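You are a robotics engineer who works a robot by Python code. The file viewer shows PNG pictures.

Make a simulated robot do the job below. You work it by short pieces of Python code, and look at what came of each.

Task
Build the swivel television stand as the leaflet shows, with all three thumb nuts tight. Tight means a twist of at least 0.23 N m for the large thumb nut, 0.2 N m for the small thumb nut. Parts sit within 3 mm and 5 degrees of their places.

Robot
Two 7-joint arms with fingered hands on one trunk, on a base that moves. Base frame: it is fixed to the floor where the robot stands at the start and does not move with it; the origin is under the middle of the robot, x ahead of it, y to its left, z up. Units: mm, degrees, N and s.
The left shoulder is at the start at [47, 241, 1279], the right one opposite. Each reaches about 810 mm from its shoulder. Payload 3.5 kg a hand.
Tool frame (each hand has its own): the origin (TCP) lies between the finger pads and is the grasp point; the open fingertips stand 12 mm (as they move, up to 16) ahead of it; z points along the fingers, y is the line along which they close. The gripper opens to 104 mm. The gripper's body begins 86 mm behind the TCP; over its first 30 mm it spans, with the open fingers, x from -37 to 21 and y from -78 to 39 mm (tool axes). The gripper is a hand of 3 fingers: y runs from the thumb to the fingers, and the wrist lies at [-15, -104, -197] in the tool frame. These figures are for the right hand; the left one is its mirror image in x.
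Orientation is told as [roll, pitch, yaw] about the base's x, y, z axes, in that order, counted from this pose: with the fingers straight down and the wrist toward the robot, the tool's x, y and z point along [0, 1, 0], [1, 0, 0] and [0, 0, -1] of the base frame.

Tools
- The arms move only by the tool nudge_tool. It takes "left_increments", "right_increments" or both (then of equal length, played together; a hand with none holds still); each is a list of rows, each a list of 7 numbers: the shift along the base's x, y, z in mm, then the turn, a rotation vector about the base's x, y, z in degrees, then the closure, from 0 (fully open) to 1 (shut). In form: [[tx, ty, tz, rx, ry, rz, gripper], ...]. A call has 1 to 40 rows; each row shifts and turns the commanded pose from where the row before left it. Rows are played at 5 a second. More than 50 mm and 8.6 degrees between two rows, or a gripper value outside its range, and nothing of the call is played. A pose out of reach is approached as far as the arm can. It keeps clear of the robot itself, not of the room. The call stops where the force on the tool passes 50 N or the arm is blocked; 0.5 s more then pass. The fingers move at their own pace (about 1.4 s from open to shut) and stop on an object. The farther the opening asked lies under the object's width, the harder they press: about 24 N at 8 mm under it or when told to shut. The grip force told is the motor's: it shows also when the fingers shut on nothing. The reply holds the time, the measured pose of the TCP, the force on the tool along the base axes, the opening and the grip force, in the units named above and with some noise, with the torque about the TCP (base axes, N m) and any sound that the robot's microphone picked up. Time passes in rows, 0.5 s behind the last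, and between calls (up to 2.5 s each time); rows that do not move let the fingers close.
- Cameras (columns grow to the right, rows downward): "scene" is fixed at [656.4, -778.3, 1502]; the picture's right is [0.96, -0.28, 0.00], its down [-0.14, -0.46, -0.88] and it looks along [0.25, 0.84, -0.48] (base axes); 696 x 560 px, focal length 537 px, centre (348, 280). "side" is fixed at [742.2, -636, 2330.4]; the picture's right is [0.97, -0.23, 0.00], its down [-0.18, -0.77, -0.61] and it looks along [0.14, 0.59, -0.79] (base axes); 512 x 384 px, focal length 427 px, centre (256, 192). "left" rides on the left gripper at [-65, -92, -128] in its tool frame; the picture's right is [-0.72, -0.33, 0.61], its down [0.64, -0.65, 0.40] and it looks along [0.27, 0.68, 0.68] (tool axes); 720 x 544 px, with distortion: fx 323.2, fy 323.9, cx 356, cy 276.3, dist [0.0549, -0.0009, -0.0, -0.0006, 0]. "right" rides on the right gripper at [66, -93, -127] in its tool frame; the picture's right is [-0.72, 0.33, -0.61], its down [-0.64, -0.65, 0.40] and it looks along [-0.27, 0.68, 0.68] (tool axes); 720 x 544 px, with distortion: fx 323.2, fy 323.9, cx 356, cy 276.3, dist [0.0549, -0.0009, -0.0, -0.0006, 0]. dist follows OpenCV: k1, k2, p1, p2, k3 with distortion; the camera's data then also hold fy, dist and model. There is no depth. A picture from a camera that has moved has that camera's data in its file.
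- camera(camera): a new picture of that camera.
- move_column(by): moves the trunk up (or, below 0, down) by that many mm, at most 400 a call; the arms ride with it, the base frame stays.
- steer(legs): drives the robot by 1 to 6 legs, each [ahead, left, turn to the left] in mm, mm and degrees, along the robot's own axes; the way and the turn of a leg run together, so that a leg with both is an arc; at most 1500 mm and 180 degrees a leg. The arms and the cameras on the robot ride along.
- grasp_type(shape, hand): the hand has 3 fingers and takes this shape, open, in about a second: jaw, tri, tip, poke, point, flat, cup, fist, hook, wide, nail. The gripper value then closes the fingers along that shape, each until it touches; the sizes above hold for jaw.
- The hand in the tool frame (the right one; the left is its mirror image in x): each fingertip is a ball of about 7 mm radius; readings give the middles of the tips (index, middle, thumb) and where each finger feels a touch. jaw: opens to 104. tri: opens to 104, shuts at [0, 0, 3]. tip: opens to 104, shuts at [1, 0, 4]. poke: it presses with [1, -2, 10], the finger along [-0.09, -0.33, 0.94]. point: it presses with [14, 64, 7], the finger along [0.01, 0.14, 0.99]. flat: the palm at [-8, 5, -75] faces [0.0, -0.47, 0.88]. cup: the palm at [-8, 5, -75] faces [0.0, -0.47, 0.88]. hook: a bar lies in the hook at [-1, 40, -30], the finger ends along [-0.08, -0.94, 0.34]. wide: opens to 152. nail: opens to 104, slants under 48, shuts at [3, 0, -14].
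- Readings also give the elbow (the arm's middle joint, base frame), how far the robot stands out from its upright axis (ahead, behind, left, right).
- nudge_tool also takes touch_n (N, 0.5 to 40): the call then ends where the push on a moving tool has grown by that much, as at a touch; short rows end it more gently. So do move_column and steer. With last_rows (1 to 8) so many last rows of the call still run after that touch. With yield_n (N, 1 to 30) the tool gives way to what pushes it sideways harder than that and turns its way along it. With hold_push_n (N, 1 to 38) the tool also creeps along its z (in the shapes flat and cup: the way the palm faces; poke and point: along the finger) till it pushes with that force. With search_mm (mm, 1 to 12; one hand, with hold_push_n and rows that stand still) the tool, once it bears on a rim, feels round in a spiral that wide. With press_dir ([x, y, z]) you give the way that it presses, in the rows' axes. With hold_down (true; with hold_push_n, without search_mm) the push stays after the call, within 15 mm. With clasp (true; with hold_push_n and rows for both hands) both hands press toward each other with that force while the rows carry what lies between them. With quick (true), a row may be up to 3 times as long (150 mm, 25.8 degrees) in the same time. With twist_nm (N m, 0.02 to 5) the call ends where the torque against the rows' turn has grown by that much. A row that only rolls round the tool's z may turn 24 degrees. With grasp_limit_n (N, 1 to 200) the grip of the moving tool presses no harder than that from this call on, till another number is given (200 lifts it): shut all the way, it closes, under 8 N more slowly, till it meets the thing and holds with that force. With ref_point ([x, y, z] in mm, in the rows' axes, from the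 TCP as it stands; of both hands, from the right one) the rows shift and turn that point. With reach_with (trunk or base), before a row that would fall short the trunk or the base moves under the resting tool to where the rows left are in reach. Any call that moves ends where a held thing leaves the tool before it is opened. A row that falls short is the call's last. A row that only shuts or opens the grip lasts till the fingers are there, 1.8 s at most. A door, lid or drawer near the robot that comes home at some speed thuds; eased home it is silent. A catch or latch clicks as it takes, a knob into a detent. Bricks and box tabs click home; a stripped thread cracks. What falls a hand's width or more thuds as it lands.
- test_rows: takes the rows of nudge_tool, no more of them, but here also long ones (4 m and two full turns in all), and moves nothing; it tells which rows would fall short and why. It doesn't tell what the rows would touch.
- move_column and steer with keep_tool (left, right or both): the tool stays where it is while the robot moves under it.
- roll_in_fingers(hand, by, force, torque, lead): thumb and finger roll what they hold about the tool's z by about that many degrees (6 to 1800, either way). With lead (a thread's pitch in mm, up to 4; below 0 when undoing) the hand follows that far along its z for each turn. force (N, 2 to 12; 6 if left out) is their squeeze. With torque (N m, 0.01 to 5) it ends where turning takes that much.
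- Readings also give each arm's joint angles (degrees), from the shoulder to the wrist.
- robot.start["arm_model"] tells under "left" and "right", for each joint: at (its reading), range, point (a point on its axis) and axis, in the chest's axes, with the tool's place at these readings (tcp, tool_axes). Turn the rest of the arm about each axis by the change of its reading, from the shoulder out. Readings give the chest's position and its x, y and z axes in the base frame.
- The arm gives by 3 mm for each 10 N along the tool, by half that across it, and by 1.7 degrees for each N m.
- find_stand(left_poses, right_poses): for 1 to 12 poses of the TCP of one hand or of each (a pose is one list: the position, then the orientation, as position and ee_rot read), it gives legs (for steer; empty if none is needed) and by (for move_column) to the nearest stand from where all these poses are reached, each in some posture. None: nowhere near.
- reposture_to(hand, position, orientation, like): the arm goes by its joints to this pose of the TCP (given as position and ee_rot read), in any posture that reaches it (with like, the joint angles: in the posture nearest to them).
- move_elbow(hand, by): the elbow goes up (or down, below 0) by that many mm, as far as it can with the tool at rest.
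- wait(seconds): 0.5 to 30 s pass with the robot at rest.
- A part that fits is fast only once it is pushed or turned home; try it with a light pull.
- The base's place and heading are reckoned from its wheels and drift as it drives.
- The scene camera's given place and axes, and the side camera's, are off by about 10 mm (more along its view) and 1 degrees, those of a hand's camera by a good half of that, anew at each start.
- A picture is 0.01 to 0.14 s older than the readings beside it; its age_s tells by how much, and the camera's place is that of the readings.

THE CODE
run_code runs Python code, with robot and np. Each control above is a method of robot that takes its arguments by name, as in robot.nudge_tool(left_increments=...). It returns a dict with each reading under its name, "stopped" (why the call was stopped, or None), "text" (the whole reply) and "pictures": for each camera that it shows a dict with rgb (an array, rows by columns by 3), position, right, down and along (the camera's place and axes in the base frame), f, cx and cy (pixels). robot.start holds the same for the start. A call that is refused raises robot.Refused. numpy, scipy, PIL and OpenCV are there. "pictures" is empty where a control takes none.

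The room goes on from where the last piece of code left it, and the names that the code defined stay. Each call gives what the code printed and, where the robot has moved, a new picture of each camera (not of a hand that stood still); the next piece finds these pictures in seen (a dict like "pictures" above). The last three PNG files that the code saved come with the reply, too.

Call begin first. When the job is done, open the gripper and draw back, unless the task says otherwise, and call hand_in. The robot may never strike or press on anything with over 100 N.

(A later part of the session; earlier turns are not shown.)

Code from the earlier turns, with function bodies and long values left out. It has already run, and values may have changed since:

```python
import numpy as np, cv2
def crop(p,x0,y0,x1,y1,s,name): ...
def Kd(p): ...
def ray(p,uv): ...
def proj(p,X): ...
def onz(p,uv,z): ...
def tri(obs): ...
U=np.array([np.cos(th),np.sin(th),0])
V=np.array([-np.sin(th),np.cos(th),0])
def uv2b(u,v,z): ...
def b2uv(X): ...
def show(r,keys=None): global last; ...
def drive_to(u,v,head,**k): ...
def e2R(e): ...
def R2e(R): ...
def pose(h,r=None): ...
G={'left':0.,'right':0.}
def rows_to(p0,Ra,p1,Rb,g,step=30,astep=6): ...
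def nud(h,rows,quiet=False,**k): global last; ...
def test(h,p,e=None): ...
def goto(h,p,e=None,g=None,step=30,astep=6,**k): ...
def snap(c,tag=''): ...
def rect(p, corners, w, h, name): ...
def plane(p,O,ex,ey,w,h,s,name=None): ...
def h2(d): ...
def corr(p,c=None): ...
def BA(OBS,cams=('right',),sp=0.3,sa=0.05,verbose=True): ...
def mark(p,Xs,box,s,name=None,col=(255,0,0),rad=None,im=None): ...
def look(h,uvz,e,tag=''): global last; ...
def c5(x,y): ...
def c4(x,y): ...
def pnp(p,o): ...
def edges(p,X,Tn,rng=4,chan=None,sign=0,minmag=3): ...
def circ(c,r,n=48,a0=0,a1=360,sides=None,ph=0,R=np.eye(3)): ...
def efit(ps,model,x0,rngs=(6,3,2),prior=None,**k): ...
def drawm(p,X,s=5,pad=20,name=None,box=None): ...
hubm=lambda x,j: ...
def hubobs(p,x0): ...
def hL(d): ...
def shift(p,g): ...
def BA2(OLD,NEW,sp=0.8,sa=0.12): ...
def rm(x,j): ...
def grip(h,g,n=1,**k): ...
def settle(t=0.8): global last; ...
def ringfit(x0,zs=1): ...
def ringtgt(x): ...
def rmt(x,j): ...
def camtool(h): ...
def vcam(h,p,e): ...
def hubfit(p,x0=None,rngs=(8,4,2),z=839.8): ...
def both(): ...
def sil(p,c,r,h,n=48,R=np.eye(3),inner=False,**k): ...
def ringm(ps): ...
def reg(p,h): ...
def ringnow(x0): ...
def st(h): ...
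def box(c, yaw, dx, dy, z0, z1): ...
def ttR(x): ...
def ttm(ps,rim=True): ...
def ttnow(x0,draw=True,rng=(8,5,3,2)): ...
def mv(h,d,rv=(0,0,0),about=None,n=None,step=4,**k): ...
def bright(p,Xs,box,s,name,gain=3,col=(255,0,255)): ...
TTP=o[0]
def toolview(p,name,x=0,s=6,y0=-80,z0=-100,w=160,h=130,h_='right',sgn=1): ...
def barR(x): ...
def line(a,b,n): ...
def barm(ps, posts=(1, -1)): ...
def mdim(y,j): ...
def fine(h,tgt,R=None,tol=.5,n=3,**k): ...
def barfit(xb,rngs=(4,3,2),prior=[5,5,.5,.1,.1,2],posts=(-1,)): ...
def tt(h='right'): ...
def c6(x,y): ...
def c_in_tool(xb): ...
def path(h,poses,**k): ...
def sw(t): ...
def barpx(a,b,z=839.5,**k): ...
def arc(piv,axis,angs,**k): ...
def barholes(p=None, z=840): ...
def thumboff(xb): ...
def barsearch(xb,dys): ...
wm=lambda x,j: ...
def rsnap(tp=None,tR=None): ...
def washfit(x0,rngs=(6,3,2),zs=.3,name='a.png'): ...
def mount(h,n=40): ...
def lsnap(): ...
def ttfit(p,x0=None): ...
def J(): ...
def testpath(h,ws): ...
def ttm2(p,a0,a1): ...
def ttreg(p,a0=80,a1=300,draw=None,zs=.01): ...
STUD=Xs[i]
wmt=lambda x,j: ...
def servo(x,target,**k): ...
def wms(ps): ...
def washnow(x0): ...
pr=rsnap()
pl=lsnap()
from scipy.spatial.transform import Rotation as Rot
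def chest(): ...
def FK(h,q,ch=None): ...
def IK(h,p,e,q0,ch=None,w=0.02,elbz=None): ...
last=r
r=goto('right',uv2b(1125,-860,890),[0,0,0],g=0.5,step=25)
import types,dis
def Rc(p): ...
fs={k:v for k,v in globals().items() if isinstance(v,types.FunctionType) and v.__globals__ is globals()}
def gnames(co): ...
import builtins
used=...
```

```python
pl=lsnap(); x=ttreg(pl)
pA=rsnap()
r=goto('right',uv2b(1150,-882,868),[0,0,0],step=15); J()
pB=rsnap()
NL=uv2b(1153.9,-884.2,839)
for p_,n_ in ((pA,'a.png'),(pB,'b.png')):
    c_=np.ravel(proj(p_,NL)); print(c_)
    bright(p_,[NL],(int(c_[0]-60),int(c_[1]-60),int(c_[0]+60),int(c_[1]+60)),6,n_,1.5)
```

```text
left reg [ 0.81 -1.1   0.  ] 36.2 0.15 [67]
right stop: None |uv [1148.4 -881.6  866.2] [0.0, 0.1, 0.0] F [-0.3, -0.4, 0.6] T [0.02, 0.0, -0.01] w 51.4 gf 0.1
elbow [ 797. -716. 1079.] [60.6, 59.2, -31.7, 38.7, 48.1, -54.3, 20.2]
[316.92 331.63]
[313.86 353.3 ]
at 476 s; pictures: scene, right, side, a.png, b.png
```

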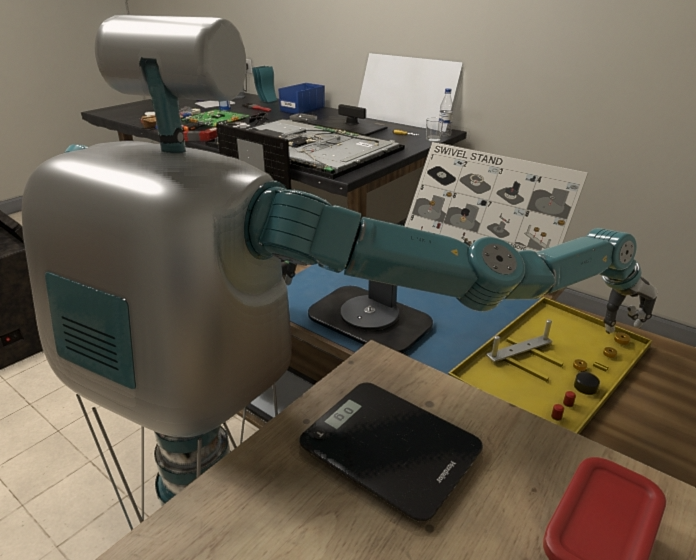

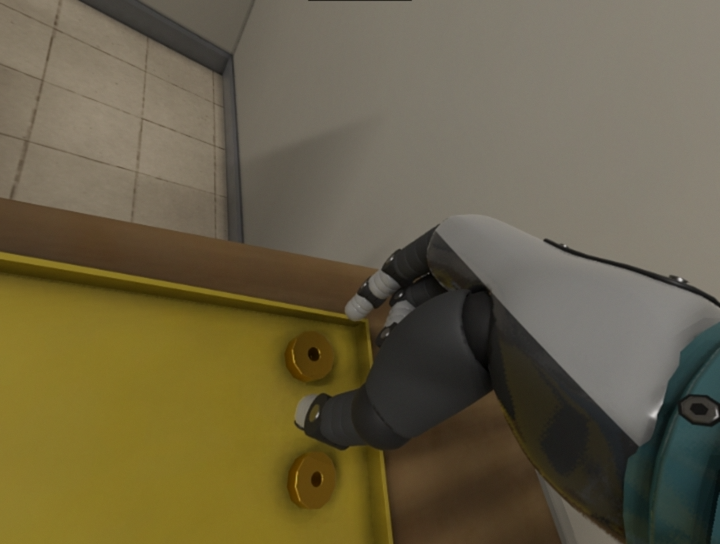

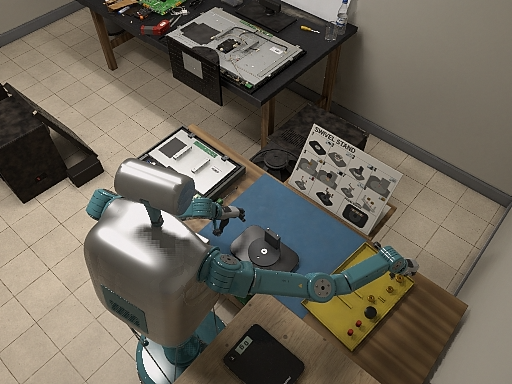

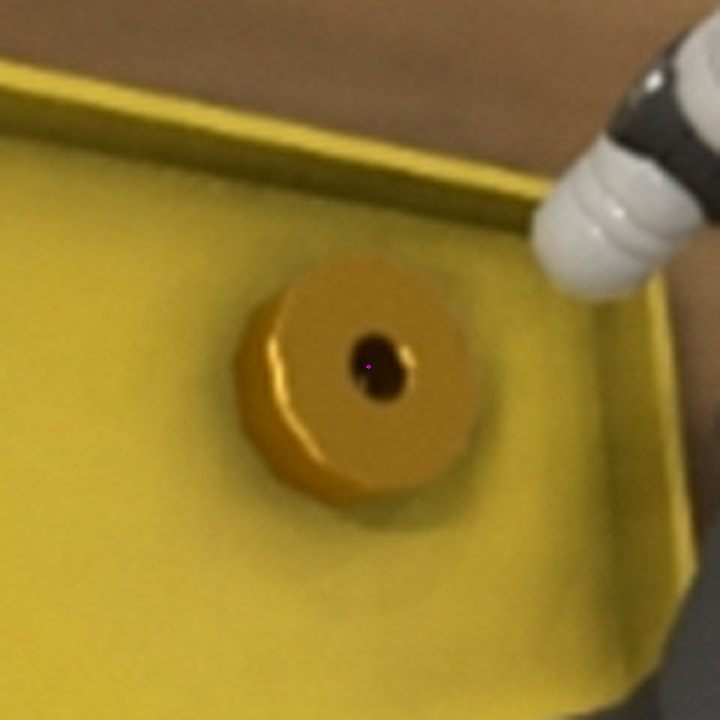

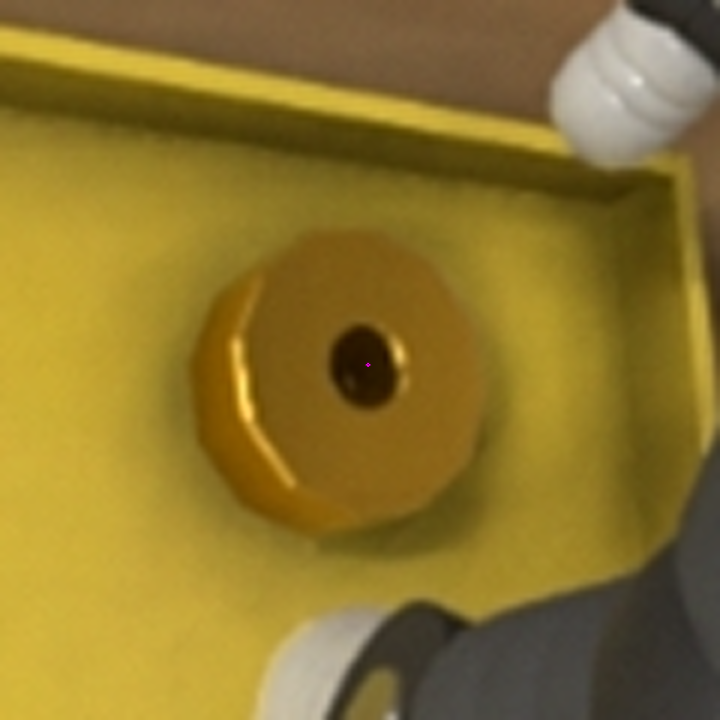

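```python
import inspect
def nutm(ps,rh=4.0,sides=12):
    def m(x,j):
        A,At=sil(ps[j],x[:3],x[3],x[4],n=48,sides=sides,ph=x[5]); B,Bt=circ(x[:3],x[6],16)
        return np.r_[A,B],np.r_[At,Bt]
    return m
best=[]
ps_=[pA,pB]
for ph in (0,7.5,15,22.5):
    x,e,n=efit(ps_,nutm(ps_),np.r_[NL,15,12,ph,4],rngs=(4,3,2,2),prior=[9,9,9,3,3,30,2],minmag=2)
    print(b2uv(x[:3]),x[3:],e,n); best.append((e,x))
x=min(best,key=lambda t:t[0])[1]; XN=x
for j,nm in enumerate('ab'): drawm(ps_[j],nutm(ps_)(x,j)[0],s=8,name=nm+'.png')
tt()
```

```text
[1151.73 -878.86  846.68] [14.36  9.08 -4.36  3.9 ] 0.39 [64, 64]
[1151.18 -879.94  847.  ] [14.57  8.89 -2.22  3.85] 0.51 [64, 64]
[1151.72 -878.85  846.68] [14.38  8.99 24.72  3.89] 0.39 [64, 64]
[1152.59 -881.23  843.05] [14.71  9.27 24.91  4.  ] 0.42 [64, 64]
tips [[-0.3, 32.7, 4.1], [-9.0, -3.1, -48.1], [0.0, -34.1, 3.1]] touch None meanF None
at 476 s; pictures: a.png, b.png
```

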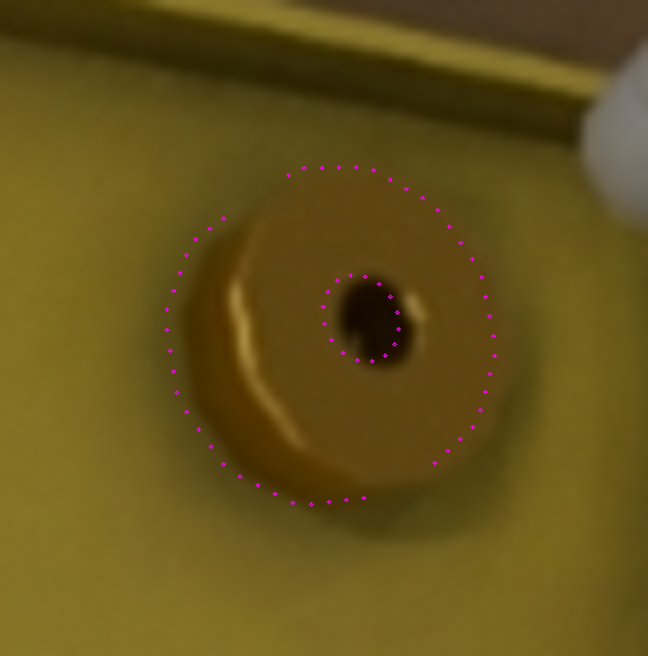

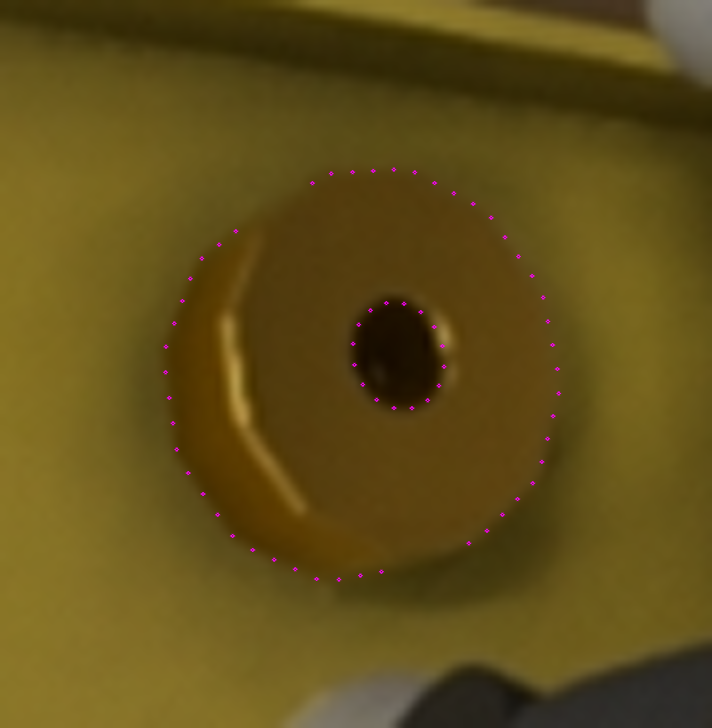

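```python
x,e,n=efit([pB],nutm([pB]),np.r_[NL[:2],838,15.2,10,25,4],rngs=(4,3,2,2),prior=[9,9,.01,3,3,30,2],minmag=2); print(b2uv(x[:3]),x[3:],e,n)
XN=x
r=goto('right',np.r_[XN[:2],862],[0,0,-20],g=0.6,step=10); fine('right',np.r_[XN[:2],862],e2R([0,0,-20])); J(); tt()
pC=rsnap()
x,e,n=efit([pC],nutm([pC]),XN,rngs=(5,3,2,2),prior=[9,9,.01,3,3,30,2],minmag=2); print(b2uv(x[:3]),x[3:],e,n)
drawm(pC,nutm([pC])(x,0)[0],s=8,name='a.png')
ps_=[pB,pC]
x2,e,n=efit(ps_,nutm(ps_),XN,rngs=(4,3,2,2),prior=[9,9,9,3,3,30,2],minmag=2); print(b2uv(x2[:3]),x2[3:],e,n)
```

```text
[1153.78 -884.31  838.  ] [15.16  9.41 24.65  4.1 ] 0.08 [64]
right stop: None |uv [1153.8 -884.5  862.9] [-0.1, -0.1, -20.1] F [0.1, 0.7, -0.4] T [0.01, -0.02, -0.01] w 40.1 gf 0.0
right stop: None |uv [1154.2 -883.8  861.9] [0.2, 0.2, -20.1] F [0.0, 1.0, 0.2] T [-0.02, 0.0, -0.02] w 40.1 gf 0.0
elbow [ 830. -690. 1085.] [67.8, 53.0, -35.4, 30.7, 32.6, -59.1, 43.0]
tips [[0.1, 27.2, 4.6], [-9.8, -3.8, -47.0], [-0.5, -27.7, 3.0]] touch None meanF [-0.16, 0.07, 0.23]
[1154.43 -884.19  838.  ] [15.19  9.62 25.01  4.15] 0.1 [64]
[1154.37 -885.89  835.51] [15.4   9.63 24.91  4.19] 0.15 [64, 64]
at 480 s; pictures: scene, right, side, a.png
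```

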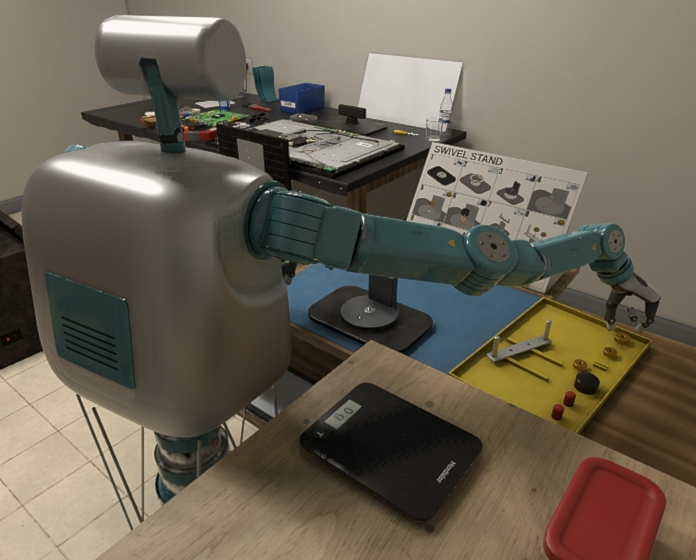

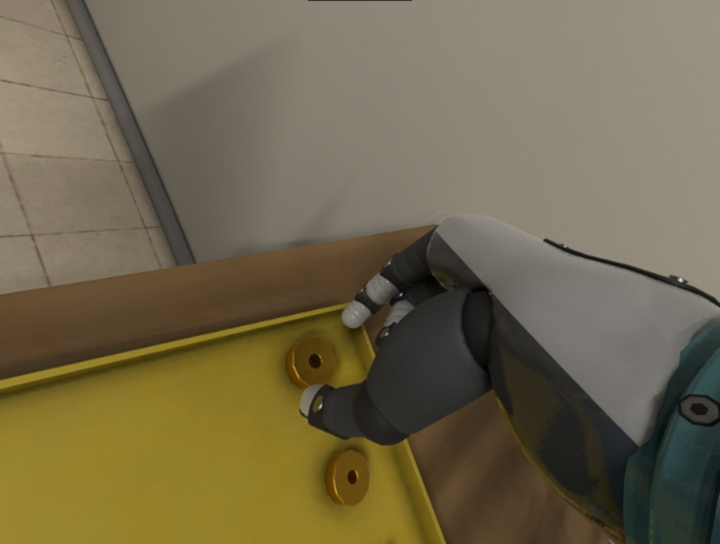

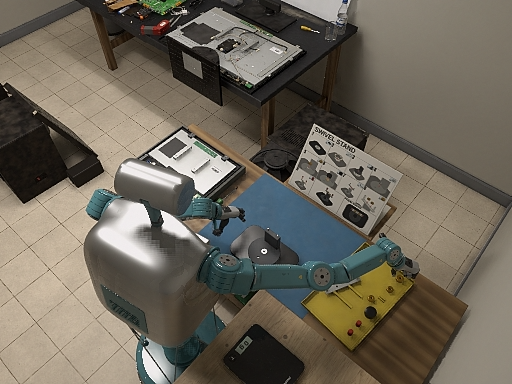

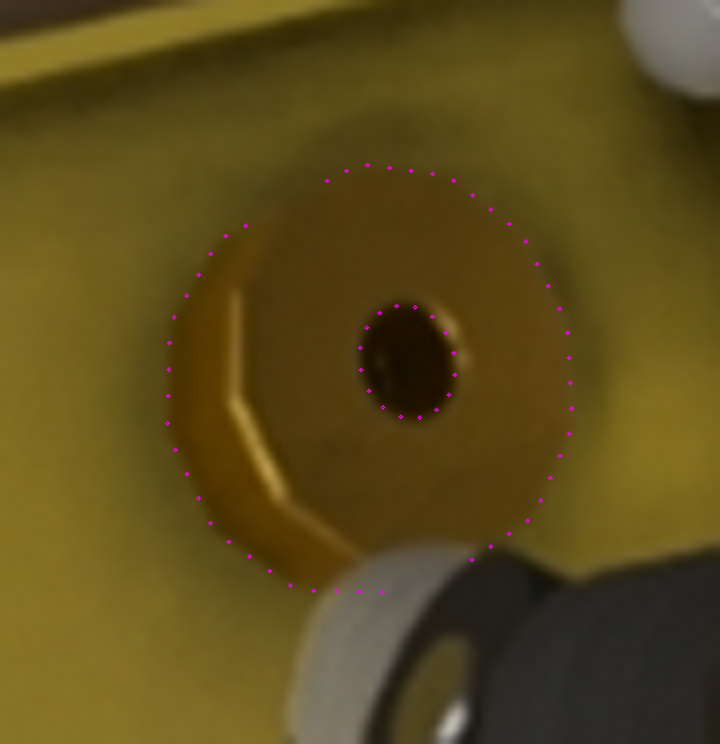

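```python
XN=x2
fine('right',np.r_[XN[:2],846],e2R([0,0,-20]))
r=mv('right',[0,0,-13],n=8,touch_n=2.5); print(r['stopped']); tt()
settle(.6); st('right')
def nutfit(x0,r_=15.45,hh=9.7,zs=.01,name='a.png',rngs=(5,3,2,2),p=None):
    p=p or rsnap(); x0=np.array(x0); 
    x,e,n=efit([p],nutm([p]),x0,rngs=rngs,prior=[9,9,zs,.01 if zs>1 else 3,1,30,1],minmag=2); tp,tR=pose('right')
    print('nut',b2uv(x[:3]),x[3:],e,n,'tool',tR.T@(x[:3]-tp))
    tips=np.array(last['right_fingertips'])[[0,2]]@tR.T+tp
    q2=dict(p); q2['rgb']=np.clip(p['rgb']*1.5,0,255).astype(np.uint8)
    drawm(q2,np.r_[nutm([p])(x,0)[0],tips],s=6,name=name); return x
x=nutfit(XN); x=nutfit(XN,zs=9)
```

```text
right stop: None |uv [1154.4 -886.2  845.1] [-0.3, 0.3, -20.0] F [-0.1, 0.4, -0.1] T [-0.01, -0.03, -0.02] w 40.1 gf 0.2
right stop: stopped in row 8 (right hand): the force on the tool changed by as much as was asked; the  |uv [1154.  -886.5  835.4] [-0.3, 0.3, -20.0] F [-0.2, 0.0, 0.7] T [-0.01, 0.01, -0.01] w 40.9 gf 0.1
stopped in row 8 (right hand): the force on the tool changed by as much as was asked; the commanded pose now lies on the row's line, as far along as the tool got
tips [[0.5, 27.6, 3.9], [-9.8, -3.8, -47.0], [0.5, -29.4, 3.0]] touch [[3.6, 30.0, 11.9], None, None] meanF None
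right stop: None |uv [1153.7 -886.9  835.4] [-0.3, 0.3, -20.0] F [-0.2, 0.1, 0.0] T [-0.04, -0.01, -0.01] w 41.4 gf 0.0
nut [1152.69 -886.29  835.51] [15.42  9.58 24.69  4.17] 0.19 [64] tool [-0.5 -1.1 -0.1]
nut [1152.67 -886.23  835.58] [15.4   9.6  25.31  4.17] 0.16 [64] tool [-0.48 -1.16 -0.17]
at 487 s; pictures: scene, right, side, a.png
```

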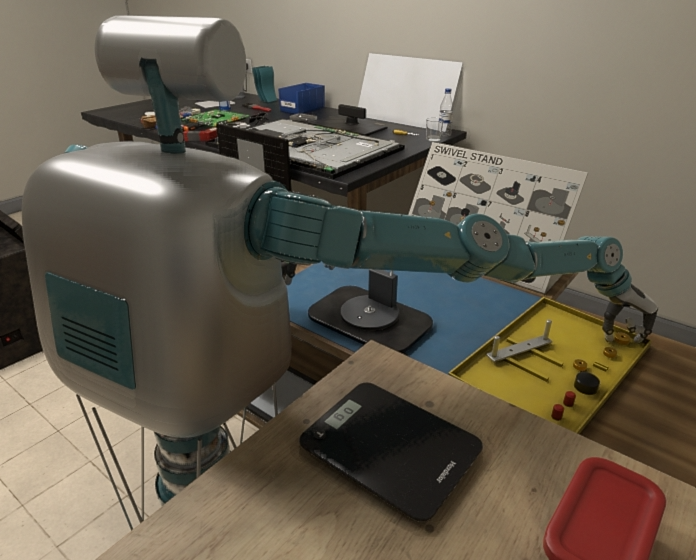

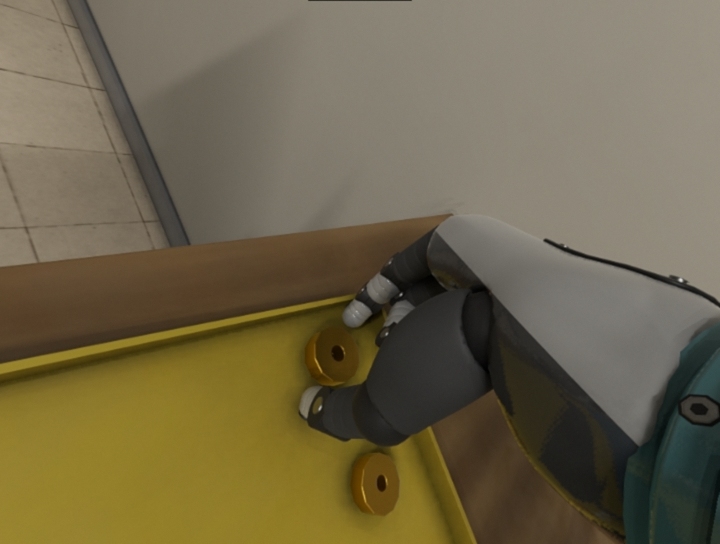

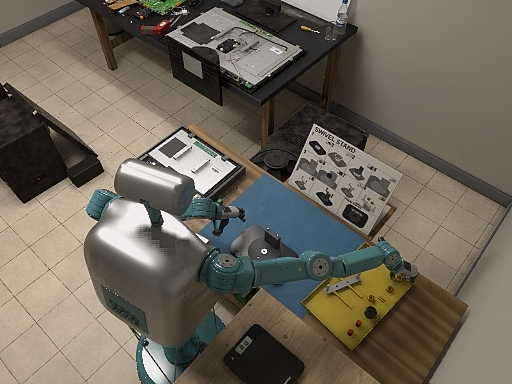

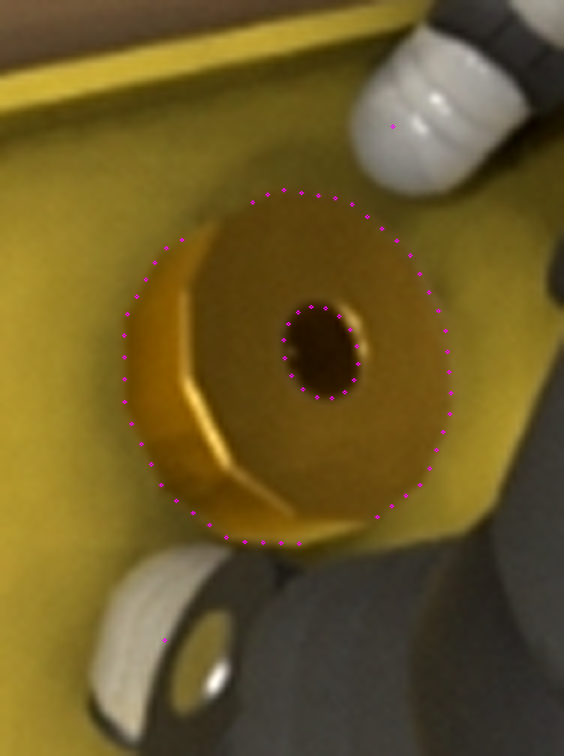

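```python
tp,tR=pose('right')
r=mv('right',tR@np.array([-1.5,0.8,-0.8]),n=2); settle(.5); st('right'); tt()
x=nutfit(x,zs=9,name='b.png')
r=grip('right',1,n=2,grasp_limit_n=6); settle(.6); st('right'); tt()
x=nutfit(x,zs=9)
```

```text
right stop: None |uv [1152.9 -888.9  836.4] [-0.3, 0.3, -20.0] F [-0.3, -0.3, -0.1] T [0.02, -0.02, 0.01] w 41.2 gf 0.0
right stop: None |uv [1152.7 -888.9  836.3] [-0.3, 0.3, -20.0] F [0.4, -0.4, -0.8] T [0.01, 0.0, -0.01] w 41.2 gf 0.0
tips [[1.0, 28.1, 4.7], [-9.8, -3.8, -47.0], [0.5, -29.4, 3.0]] touch None meanF [-0.4, 0.11, 0.15]
nut [1153.23 -886.6   836.48] [15.4   9.58 24.55  4.19] 0.17 [64] tool [ 1.71 -1.67 -0.18]
right stop: None |uv [1153.1 -888.8  836.7] [-0.3, 0.2, -20.0] F [1.1, 1.1, 1.0] T [-0.02, -0.01, -0.01] w 20.7 gf 6.2
right stop: None |uv [1153.  -889.   836.4] [-0.3, 0.3, -20.0] F [0.0, 0.4, -0.2] T [0.0, -0.02, 0.0] w 22.5 gf 5.8
tips [[-0.8, 17.6, 3.8], [-7.4, -3.5, -57.1], [0.0, -19.9, 3.3]] touch [[1.5, 14.0, 5.4], None, [-1.1, -14.4, 3.2]] meanF [-0.09, 0.05, 0.36]
nut [1154.8  -889.23  836.37] [15.4   9.69 27.47  4.2 ] 0.21 [62] tool [1.37 1.24 0.01]
at 490 s; pictures: scene, right, side, b.png, a.png
```

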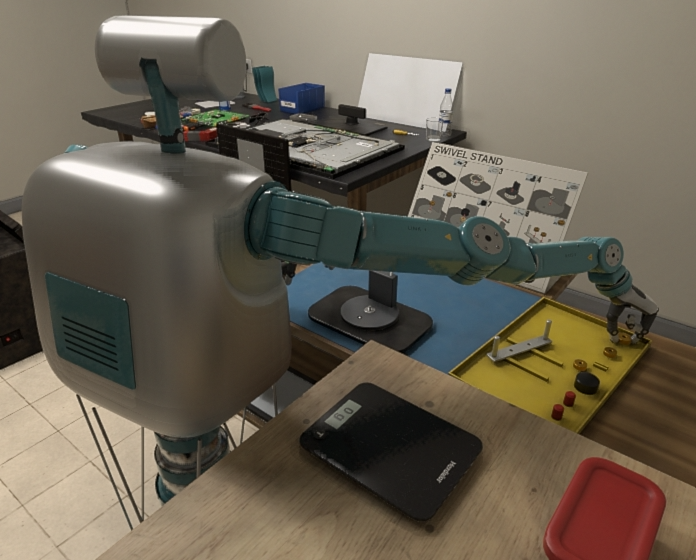

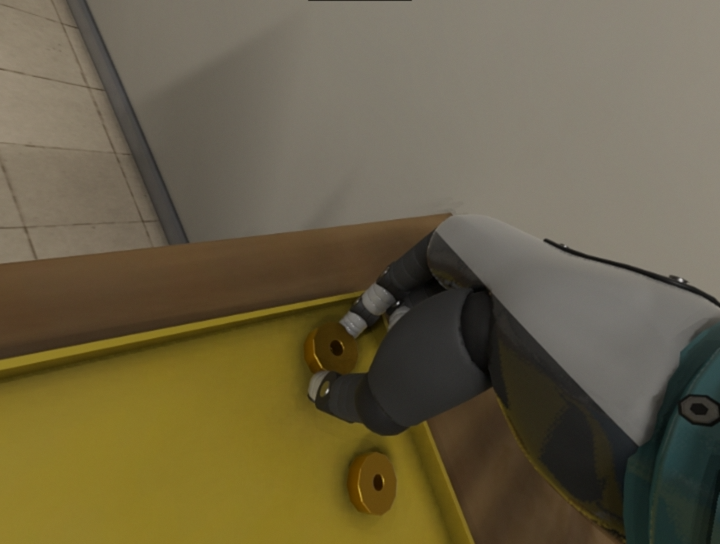

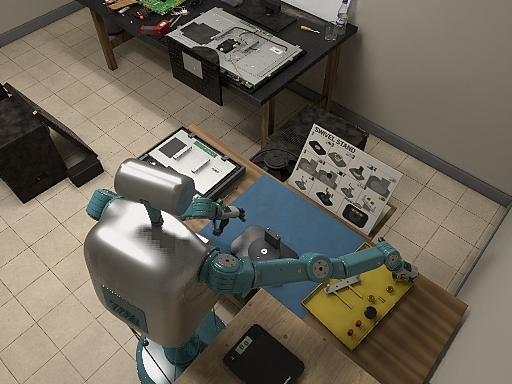

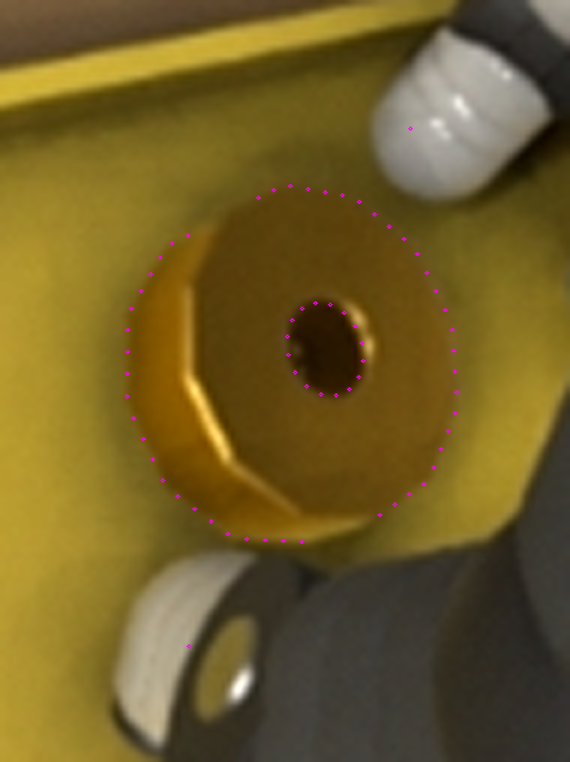

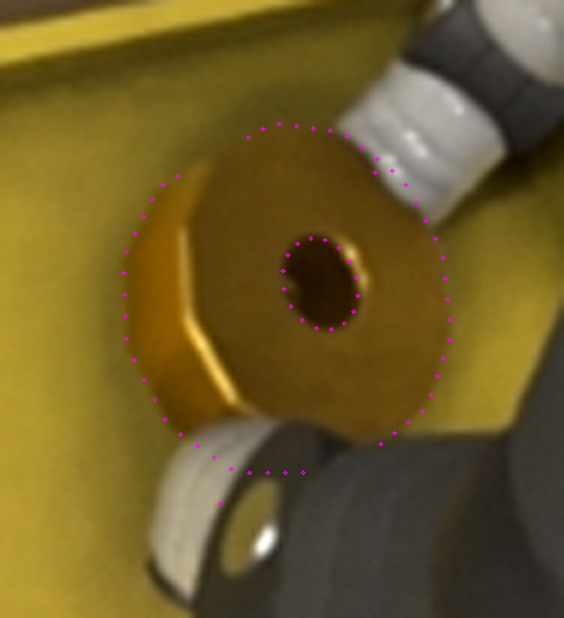

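```python
r=mv('right',[0,0,12],n=4); r=mv('right',np.array([0,0,28.])-10*U+10*V,n=4); settle(.5); tt()
def nutR(x): return Rot.from_euler('xy',x[6:8],degrees=True).as_matrix()
NP={'L':(15.42,9.65,4.18),'S':(13.4,8,3.1)}
def nutm2(ps,kind):
    r_,h_,rh=NP[kind]
    def m(x,j):
        R_=Rot.from_euler('xy',x[4:6],degrees=True).as_matrix()
        A,At=sil(ps[j],x[:3],r_,h_,n=48,R=R_,sides=12,ph=x[3]); B,Bt=circ(x[:3],rh,16,R=R_)
        return np.r_[A,B],np.r_[At,Bt]
    return m
def nuttool(kind,t0,ph,name='a.png',zs=9,rngs=(5,3,2,2)):
    p=rsnap(); tp,tR=pose('right'); x0=np.r_[tp+tR@np.array(t0),ph,0,0]
    x,e,n=efit([p],nutm2([p],kind),x0,rngs=rngs,prior=[9,9,zs,30,9,9],minmag=2)
    ax=tR.T@Rot.from_euler('xy',x[4:6],degrees=True).as_matrix()[:,2]
    print('nut tool',tR.T@(x[:3]-tp),'ph',x[3].round(1),'tilt',x[4:6],'up in tool(deg)',np.degrees(ax[:2]),e,n)
    q2=dict(p); q2['rgb']=np.clip(p['rgb']*1.5,0,255).astype(np.uint8)
    drawm(q2,nutm2([p],kind)(x,0)[0],s=6,name=name); return x
x=nuttool('L',[1.37,1.24,0],27)
```

```text
right stop: None |uv [1153.2 -887.9  847. ] [-0.3, 0.3, -20.0] F [-1.0, -0.3, -0.7] T [0.0, 0.0, 0.0] w 22.5 gf 6.3
right stop: None |uv [1143.4 -877.2  877.1] [-0.2, 0.2, -20.0] F [-0.6, 0.1, -1.1] T [-0.03, -0.01, 0.0] w 22.5 gf 5.8
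tips [[-0.8, 17.6, 3.8], [-7.4, -2.6, -58.9], [0.0, -19.9, 3.3]] touch [[0.0, 12.3, 3.5], None, [-1.2, -14.9, 2.9]] meanF [-0.07, 0.19, -1.06]
nut tool [ 1.6   1.19 -0.24] ph 27.4 tilt [-2.08  1.62] up in tool(deg) [2.21 0.52] 0.11 [63]
at 493 s; pictures: scene, right, side, a.png
```

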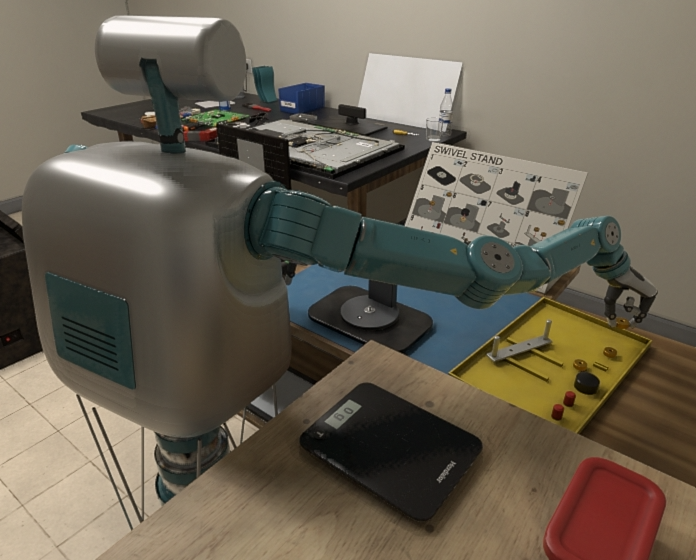

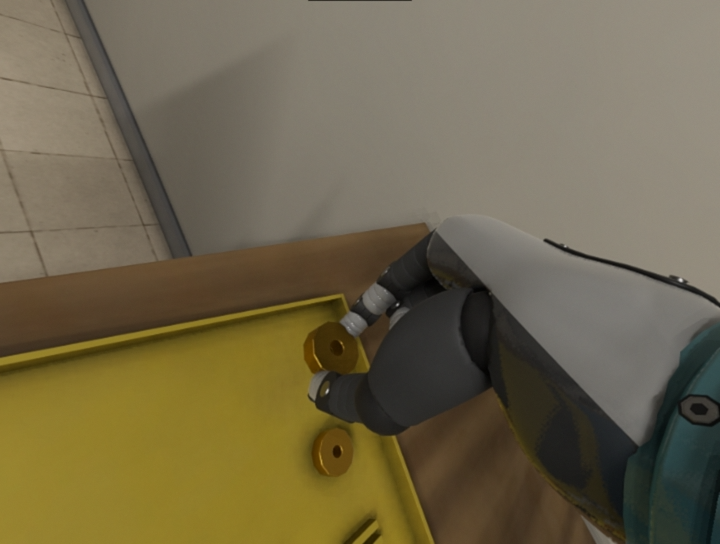

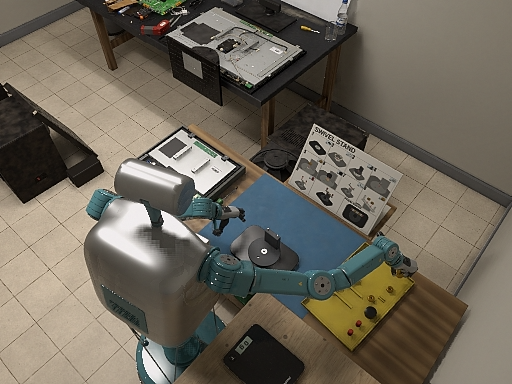

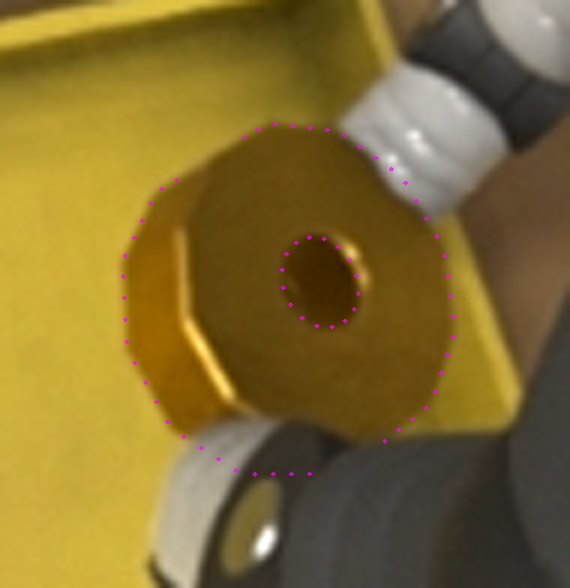

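```python
r=goto('right',uv2b(1110,-830,930),[0,0,-5],step=14,astep=3)
r=goto('right',uv2b(1070,-720,935),[0,0,25],step=16,astep=3.5); J(); tt()
r=robot.move_column(by=110,keep_tool='both'); last=r; print(r['stopped']); st('right'); st('left'); J(); tt()
print(last['left_joint angles'],b2uv(last['left_elbow']),b2uv(chest()[0]))
x=nuttool('L',[1.37,1.24,0],27+45)
testpath('right',[(uv2b(980,-620,930),[0,0,75]),(uv2b(880,-540,915),[0,0,115]),(uv2b(870,-450,900),[0,0,127]),(uv2b(890,-423,890),[0,0,127]),(uv2b(890,-423,860),[0,0,127])])
```

```text
right stop: None |uv [1110.  -830.4  926.7] [0.2, 0.2, -5.2] F [-0.6, 0.2, -0.8] T [0.03, 0.01, -0.03] w 22.5 gf 6.2
right stop: None |uv [1068.8 -719.8  936.8] [-0.1, -0.3, 25.2] F [0.1, 0.3, -1.0] T [-0.02, -0.03, -0.01] w 22.5 gf 6.5
elbow [ 693. -787. 1165.] [29.9, 90.5, -27.2, 100.5, 65.7, -52.9, 40.7]
tips [[-0.8, 17.6, 3.8], [-7.4, -2.6, -58.9], [0.0, -19.9, 3.3]] touch [[-0.8, 13.7, 4.1], None, [-1.7, -15.0, 2.3]] meanF None
None
right stop: None |uv [1069.8 -721.   935.1] [0.0, -0.3, 25.2] F [0.6, 0.0, -1.1] T [0.0, -0.01, -0.01] w 22.5 gf 5.9
left stop: None |uv [ 863.  -270.7  899.6] [0.0, 0.4, 25.1] F [-0.9, 0.2, -0.5] T [0.0, 0.01, 0.01] w 103.7 gf 0.0
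elbow [ 695. -771. 1197.] [29.1, 74.5, -37.0, 87.4, 53.1, -46.7, 39.4]
tips [[-0.8, 17.6, 3.8], [-7.4, -2.6, -58.9], [0.0, -19.9, 3.3]] touch [[0.0, 13.6, 4.6], None, [-0.5, -14.8, 2.7]] meanF None
[32.3, 5.3, -67.1, 109.0, 0.7, -89.9, 49.1] [ 641.7     0.76 1011.5 ] [ 520.7  -268.55 1277.1 ]
nut tool [ 1.55  1.24 -0.16] ph 73.3 tilt [-3.04 -0.8 ] up in tool(deg) [3.09 0.87] 0.12 [63]
every row is in reach
at 499 s; pictures: scene, right, side, a.png
```

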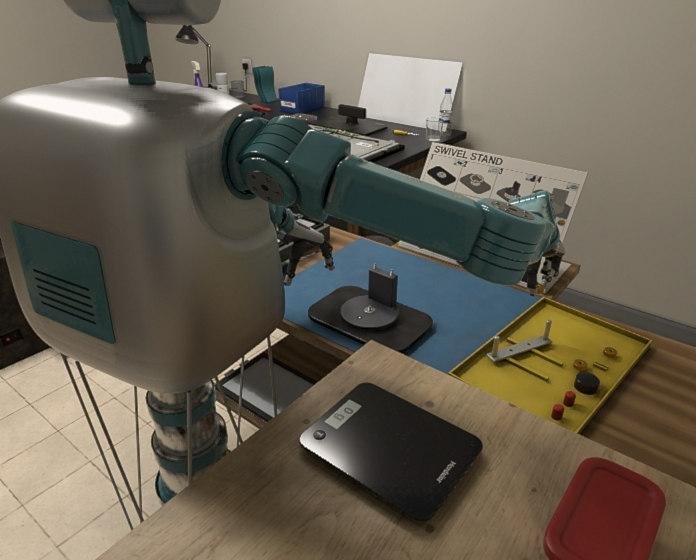

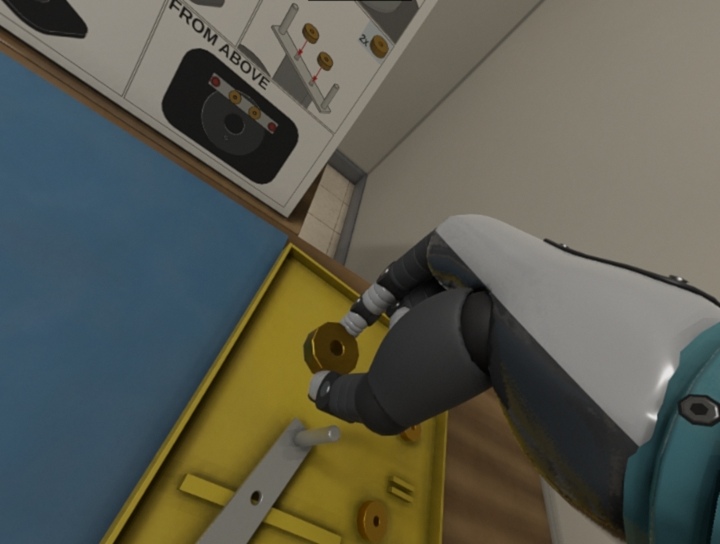

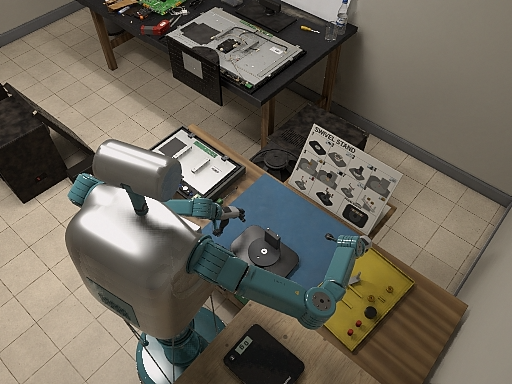

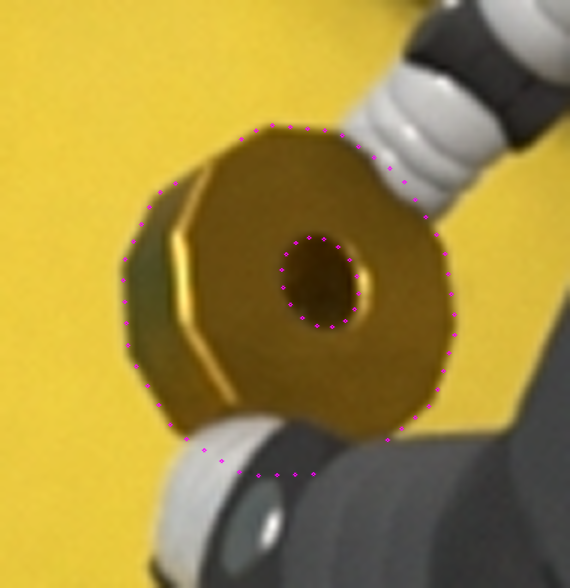

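```python
r=goto('right',uv2b(980,-620,930),[0,0,75],step=16,astep=4); J()
r=goto('right',uv2b(885,-540,915),[0,0,115],step=16,astep=4); J()
r=goto('right',uv2b(875,-450,900),[0,0,127],step=14,astep=4); J()
r=goto('right',uv2b(889,-424,885),[0,0,127],step=8,astep=4,touch_n=4); J(); tt()
r=goto('left',uv2b(863,-291,878),[0,0,25],step=10,touch_n=5)
x=nuttool('L',[1.37,1.24,0],27+147)
```

```text
right stop: None |uv [ 979.7 -617.9  932.6] [0.0, -0.2, 75.1] F [1.2, -0.5, -0.3] T [0.0, 0.01, 0.01] w 22.7 gf 6.3
elbow [ 670. -787. 1244.] [20.1, 86.2, -40.6, 103.1, 93.6, -30.8, -20.8]
right stop: None |uv [ 885.3 -542.6  912.4] [-0.1, 0.1, 115.1] F [0.4, 1.2, -0.1] T [-0.01, 0.0, -0.01] w 22.7 gf 5.8
elbow [ 668. -791. 1230.] [16.9, 84.1, -41.3, 112.9, 107.2, -41.6, -60.6]
right stop: None |uv [ 875.1 -450.   901.3] [0.1, 0.4, 126.7] F [0.1, 0.0, -1.7] T [-0.01, 0.0, 0.01] w 20.4 gf 6.0
elbow [ 704. -753. 1153.] [26.2, 66.4, -44.8, 115.5, 88.4, -55.1, -49.8]
right stop: None |uv [ 887.7 -425.1  884.5] [-0.1, -0.3, 127.1] F [0.0, -0.3, -0.2] T [0.02, -0.01, 0.01] w 20.4 gf 6.1
elbow [ 715. -733. 1133.] [29.3, 59.8, -48.2, 110.5, 85.1, -55.6, -49.6]
tips [[-0.8, 17.6, 3.8], [-7.7, -2.0, -59.2], [-0.3, -19.6, 4.1]] touch [[0.4, 12.9, 4.9], None, [-0.1, -14.7, 3.4]] meanF None
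left stop: None |uv [ 862.8 -290.6  876.8] [0.1, 0.3, 24.9] F [0.5, -0.8, -0.2] T [0.01, 0.0, -0.02] w 103.7 gf 0.1
nut tool [0.63 2.31 2.27] ph 176.9 tilt [ 2.85 -2.55] up in tool(deg) [ 3.65 -0.44] 0.3 [63]
at 510 s; pictures: scene, right, left, side, a.png
```

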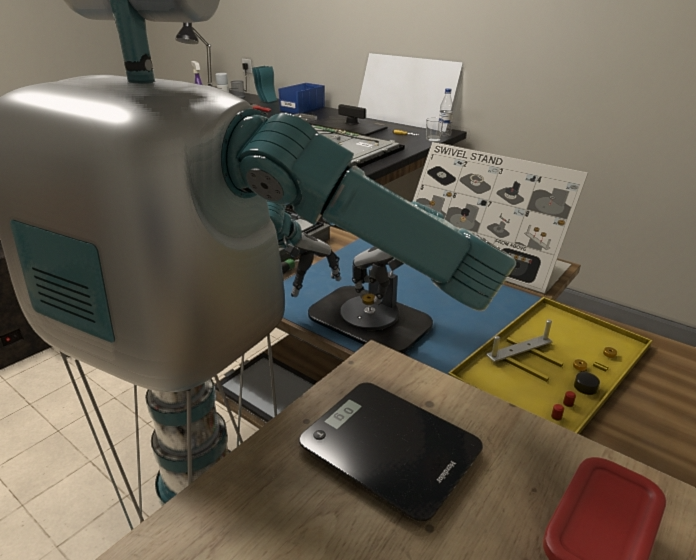

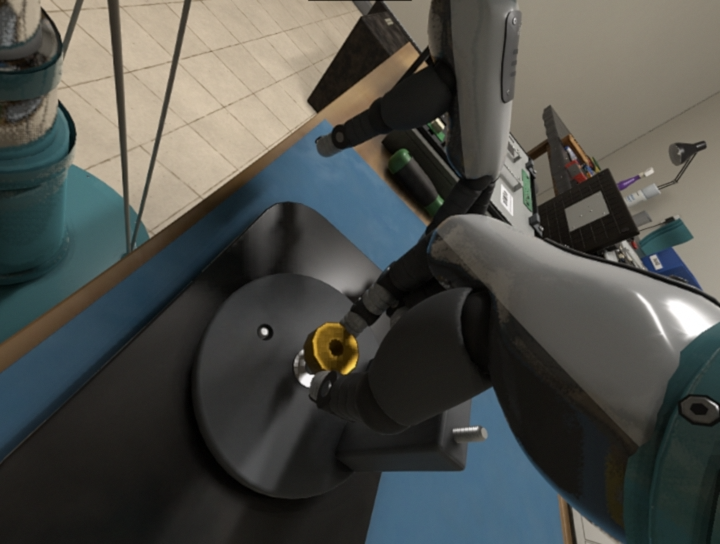

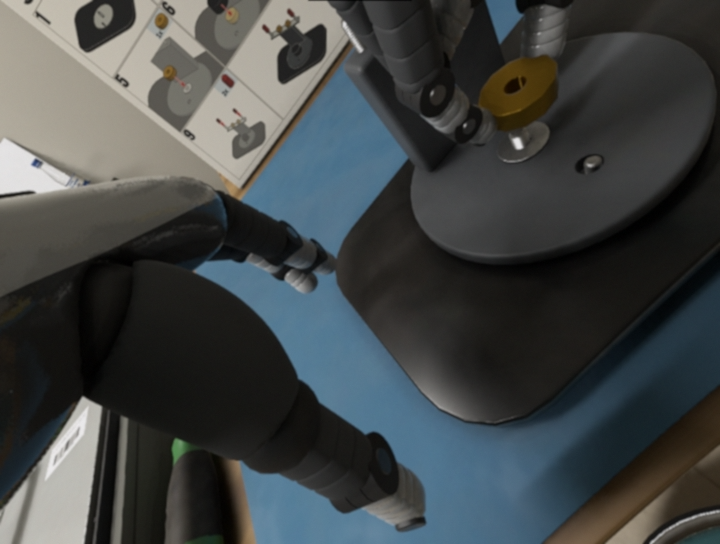

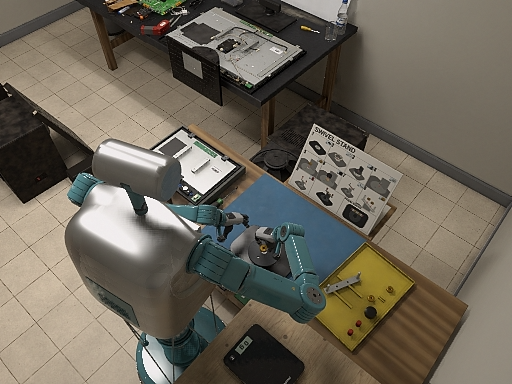

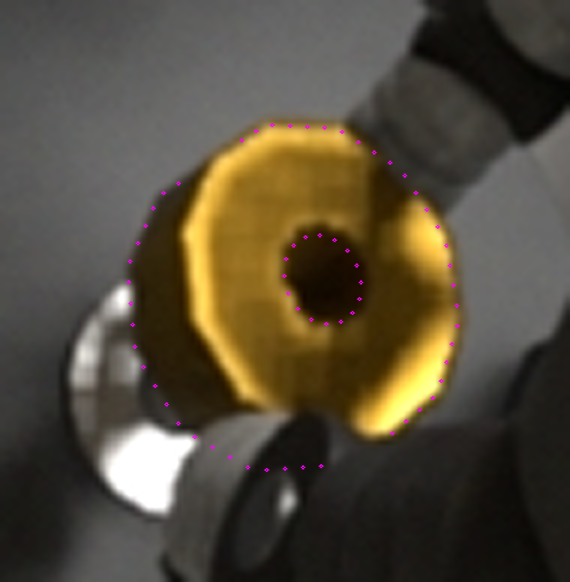

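```python
def nutnow(x0,kind='L',ref=None,reg=None,rngs=(5,3,2,1.5),chan=(1,.3,-1.3),tp_=3):
    ref=STUD if ref is None else ref; reg=reg or ttreg
    pr=rsnap(); pl=lsnap(); ps=[reg(pr),reg(pl)]
    m=nutm2(ps,kind)
    x,e,n=efit(ps,m,np.array(x0),rngs=rngs,chan=chan,minmag=1.5,prior=[9,9,9,30,tp_*3,tp_*3])
    ax=Rot.from_euler('xy',x[4:6],degrees=True).as_matrix()[:,2]
    bot=x[:3]-ax*NP[kind][1]
    print('nut bottom - stud top',b2uv(bot-ref),'axis lean uv(deg)',np.degrees(b2uv(ax))[:2],'ph',round(x[3],1),e,n)
    for j,nm in enumerate('ab'):
        q2=dict(ps[j]); q2['rgb']=np.clip(q2['rgb']*1.8,0,255).astype(np.uint8); drawm(q2,np.r_[m(x,j)[0],circ(ref,NP[kind][2]-.2,8)[0]],s=6,name=nm+'.png')
    return x
tp,tR=pose('right')
XN=nutnow(np.r_[tp+tR@np.array([1,1,1]),177,0,0])
print(tR.T@(XN[:3]-tp))
```

```text
right reg [-0.39  1.99 -0.  ] 34.6 0.23 [83]
left reg [-0.2   1.13 -0.  ] 33.8 0.41 [56]
nut bottom - stud top [-4.29  1.01 14.41] axis lean uv(deg) [-1.41  1.33] ph 194.6 0.38 [57, 46]
[ 2.2   2.73 -0.8 ]
at 510 s; pictures: a.png, b.png
```

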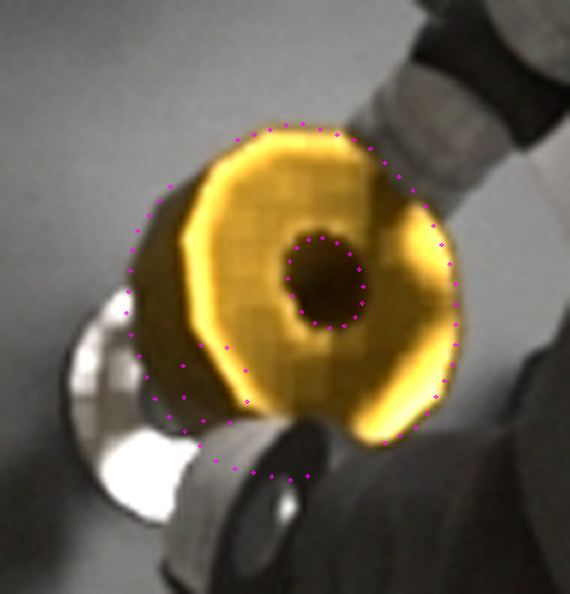

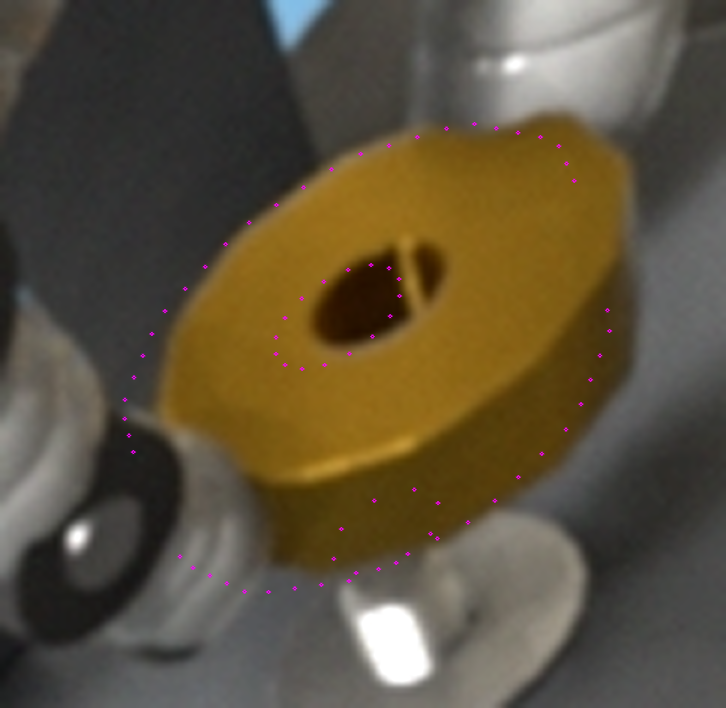

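```python
settle(.8); st('left')
print(TTP)
pl=lsnap(); ql=ttreg(pl,draw='a.png')
q2=dict(pl); q2['position']=pl['position']+uv2b(2,-1,0)
ql=ttreg(q2,draw='b.png')
```

```text
left stop: None |uv [ 862.8 -290.3  877. ] [0.1, 0.3, 24.9] F [0.2, 0.2, 0.0] T [0.0, 0.01, -0.02] w 103.7 gf 0.1
[969.09 180.7  851.3    0.     0.    35.74]
left reg [-0.28  1.13 -0.  ] 34.0 0.39 [58]
left reg [ 0.51 -0.89  0.  ] 36.0 0.32 [84]
at 511 s; pictures: scene, side, a.png, b.png
```

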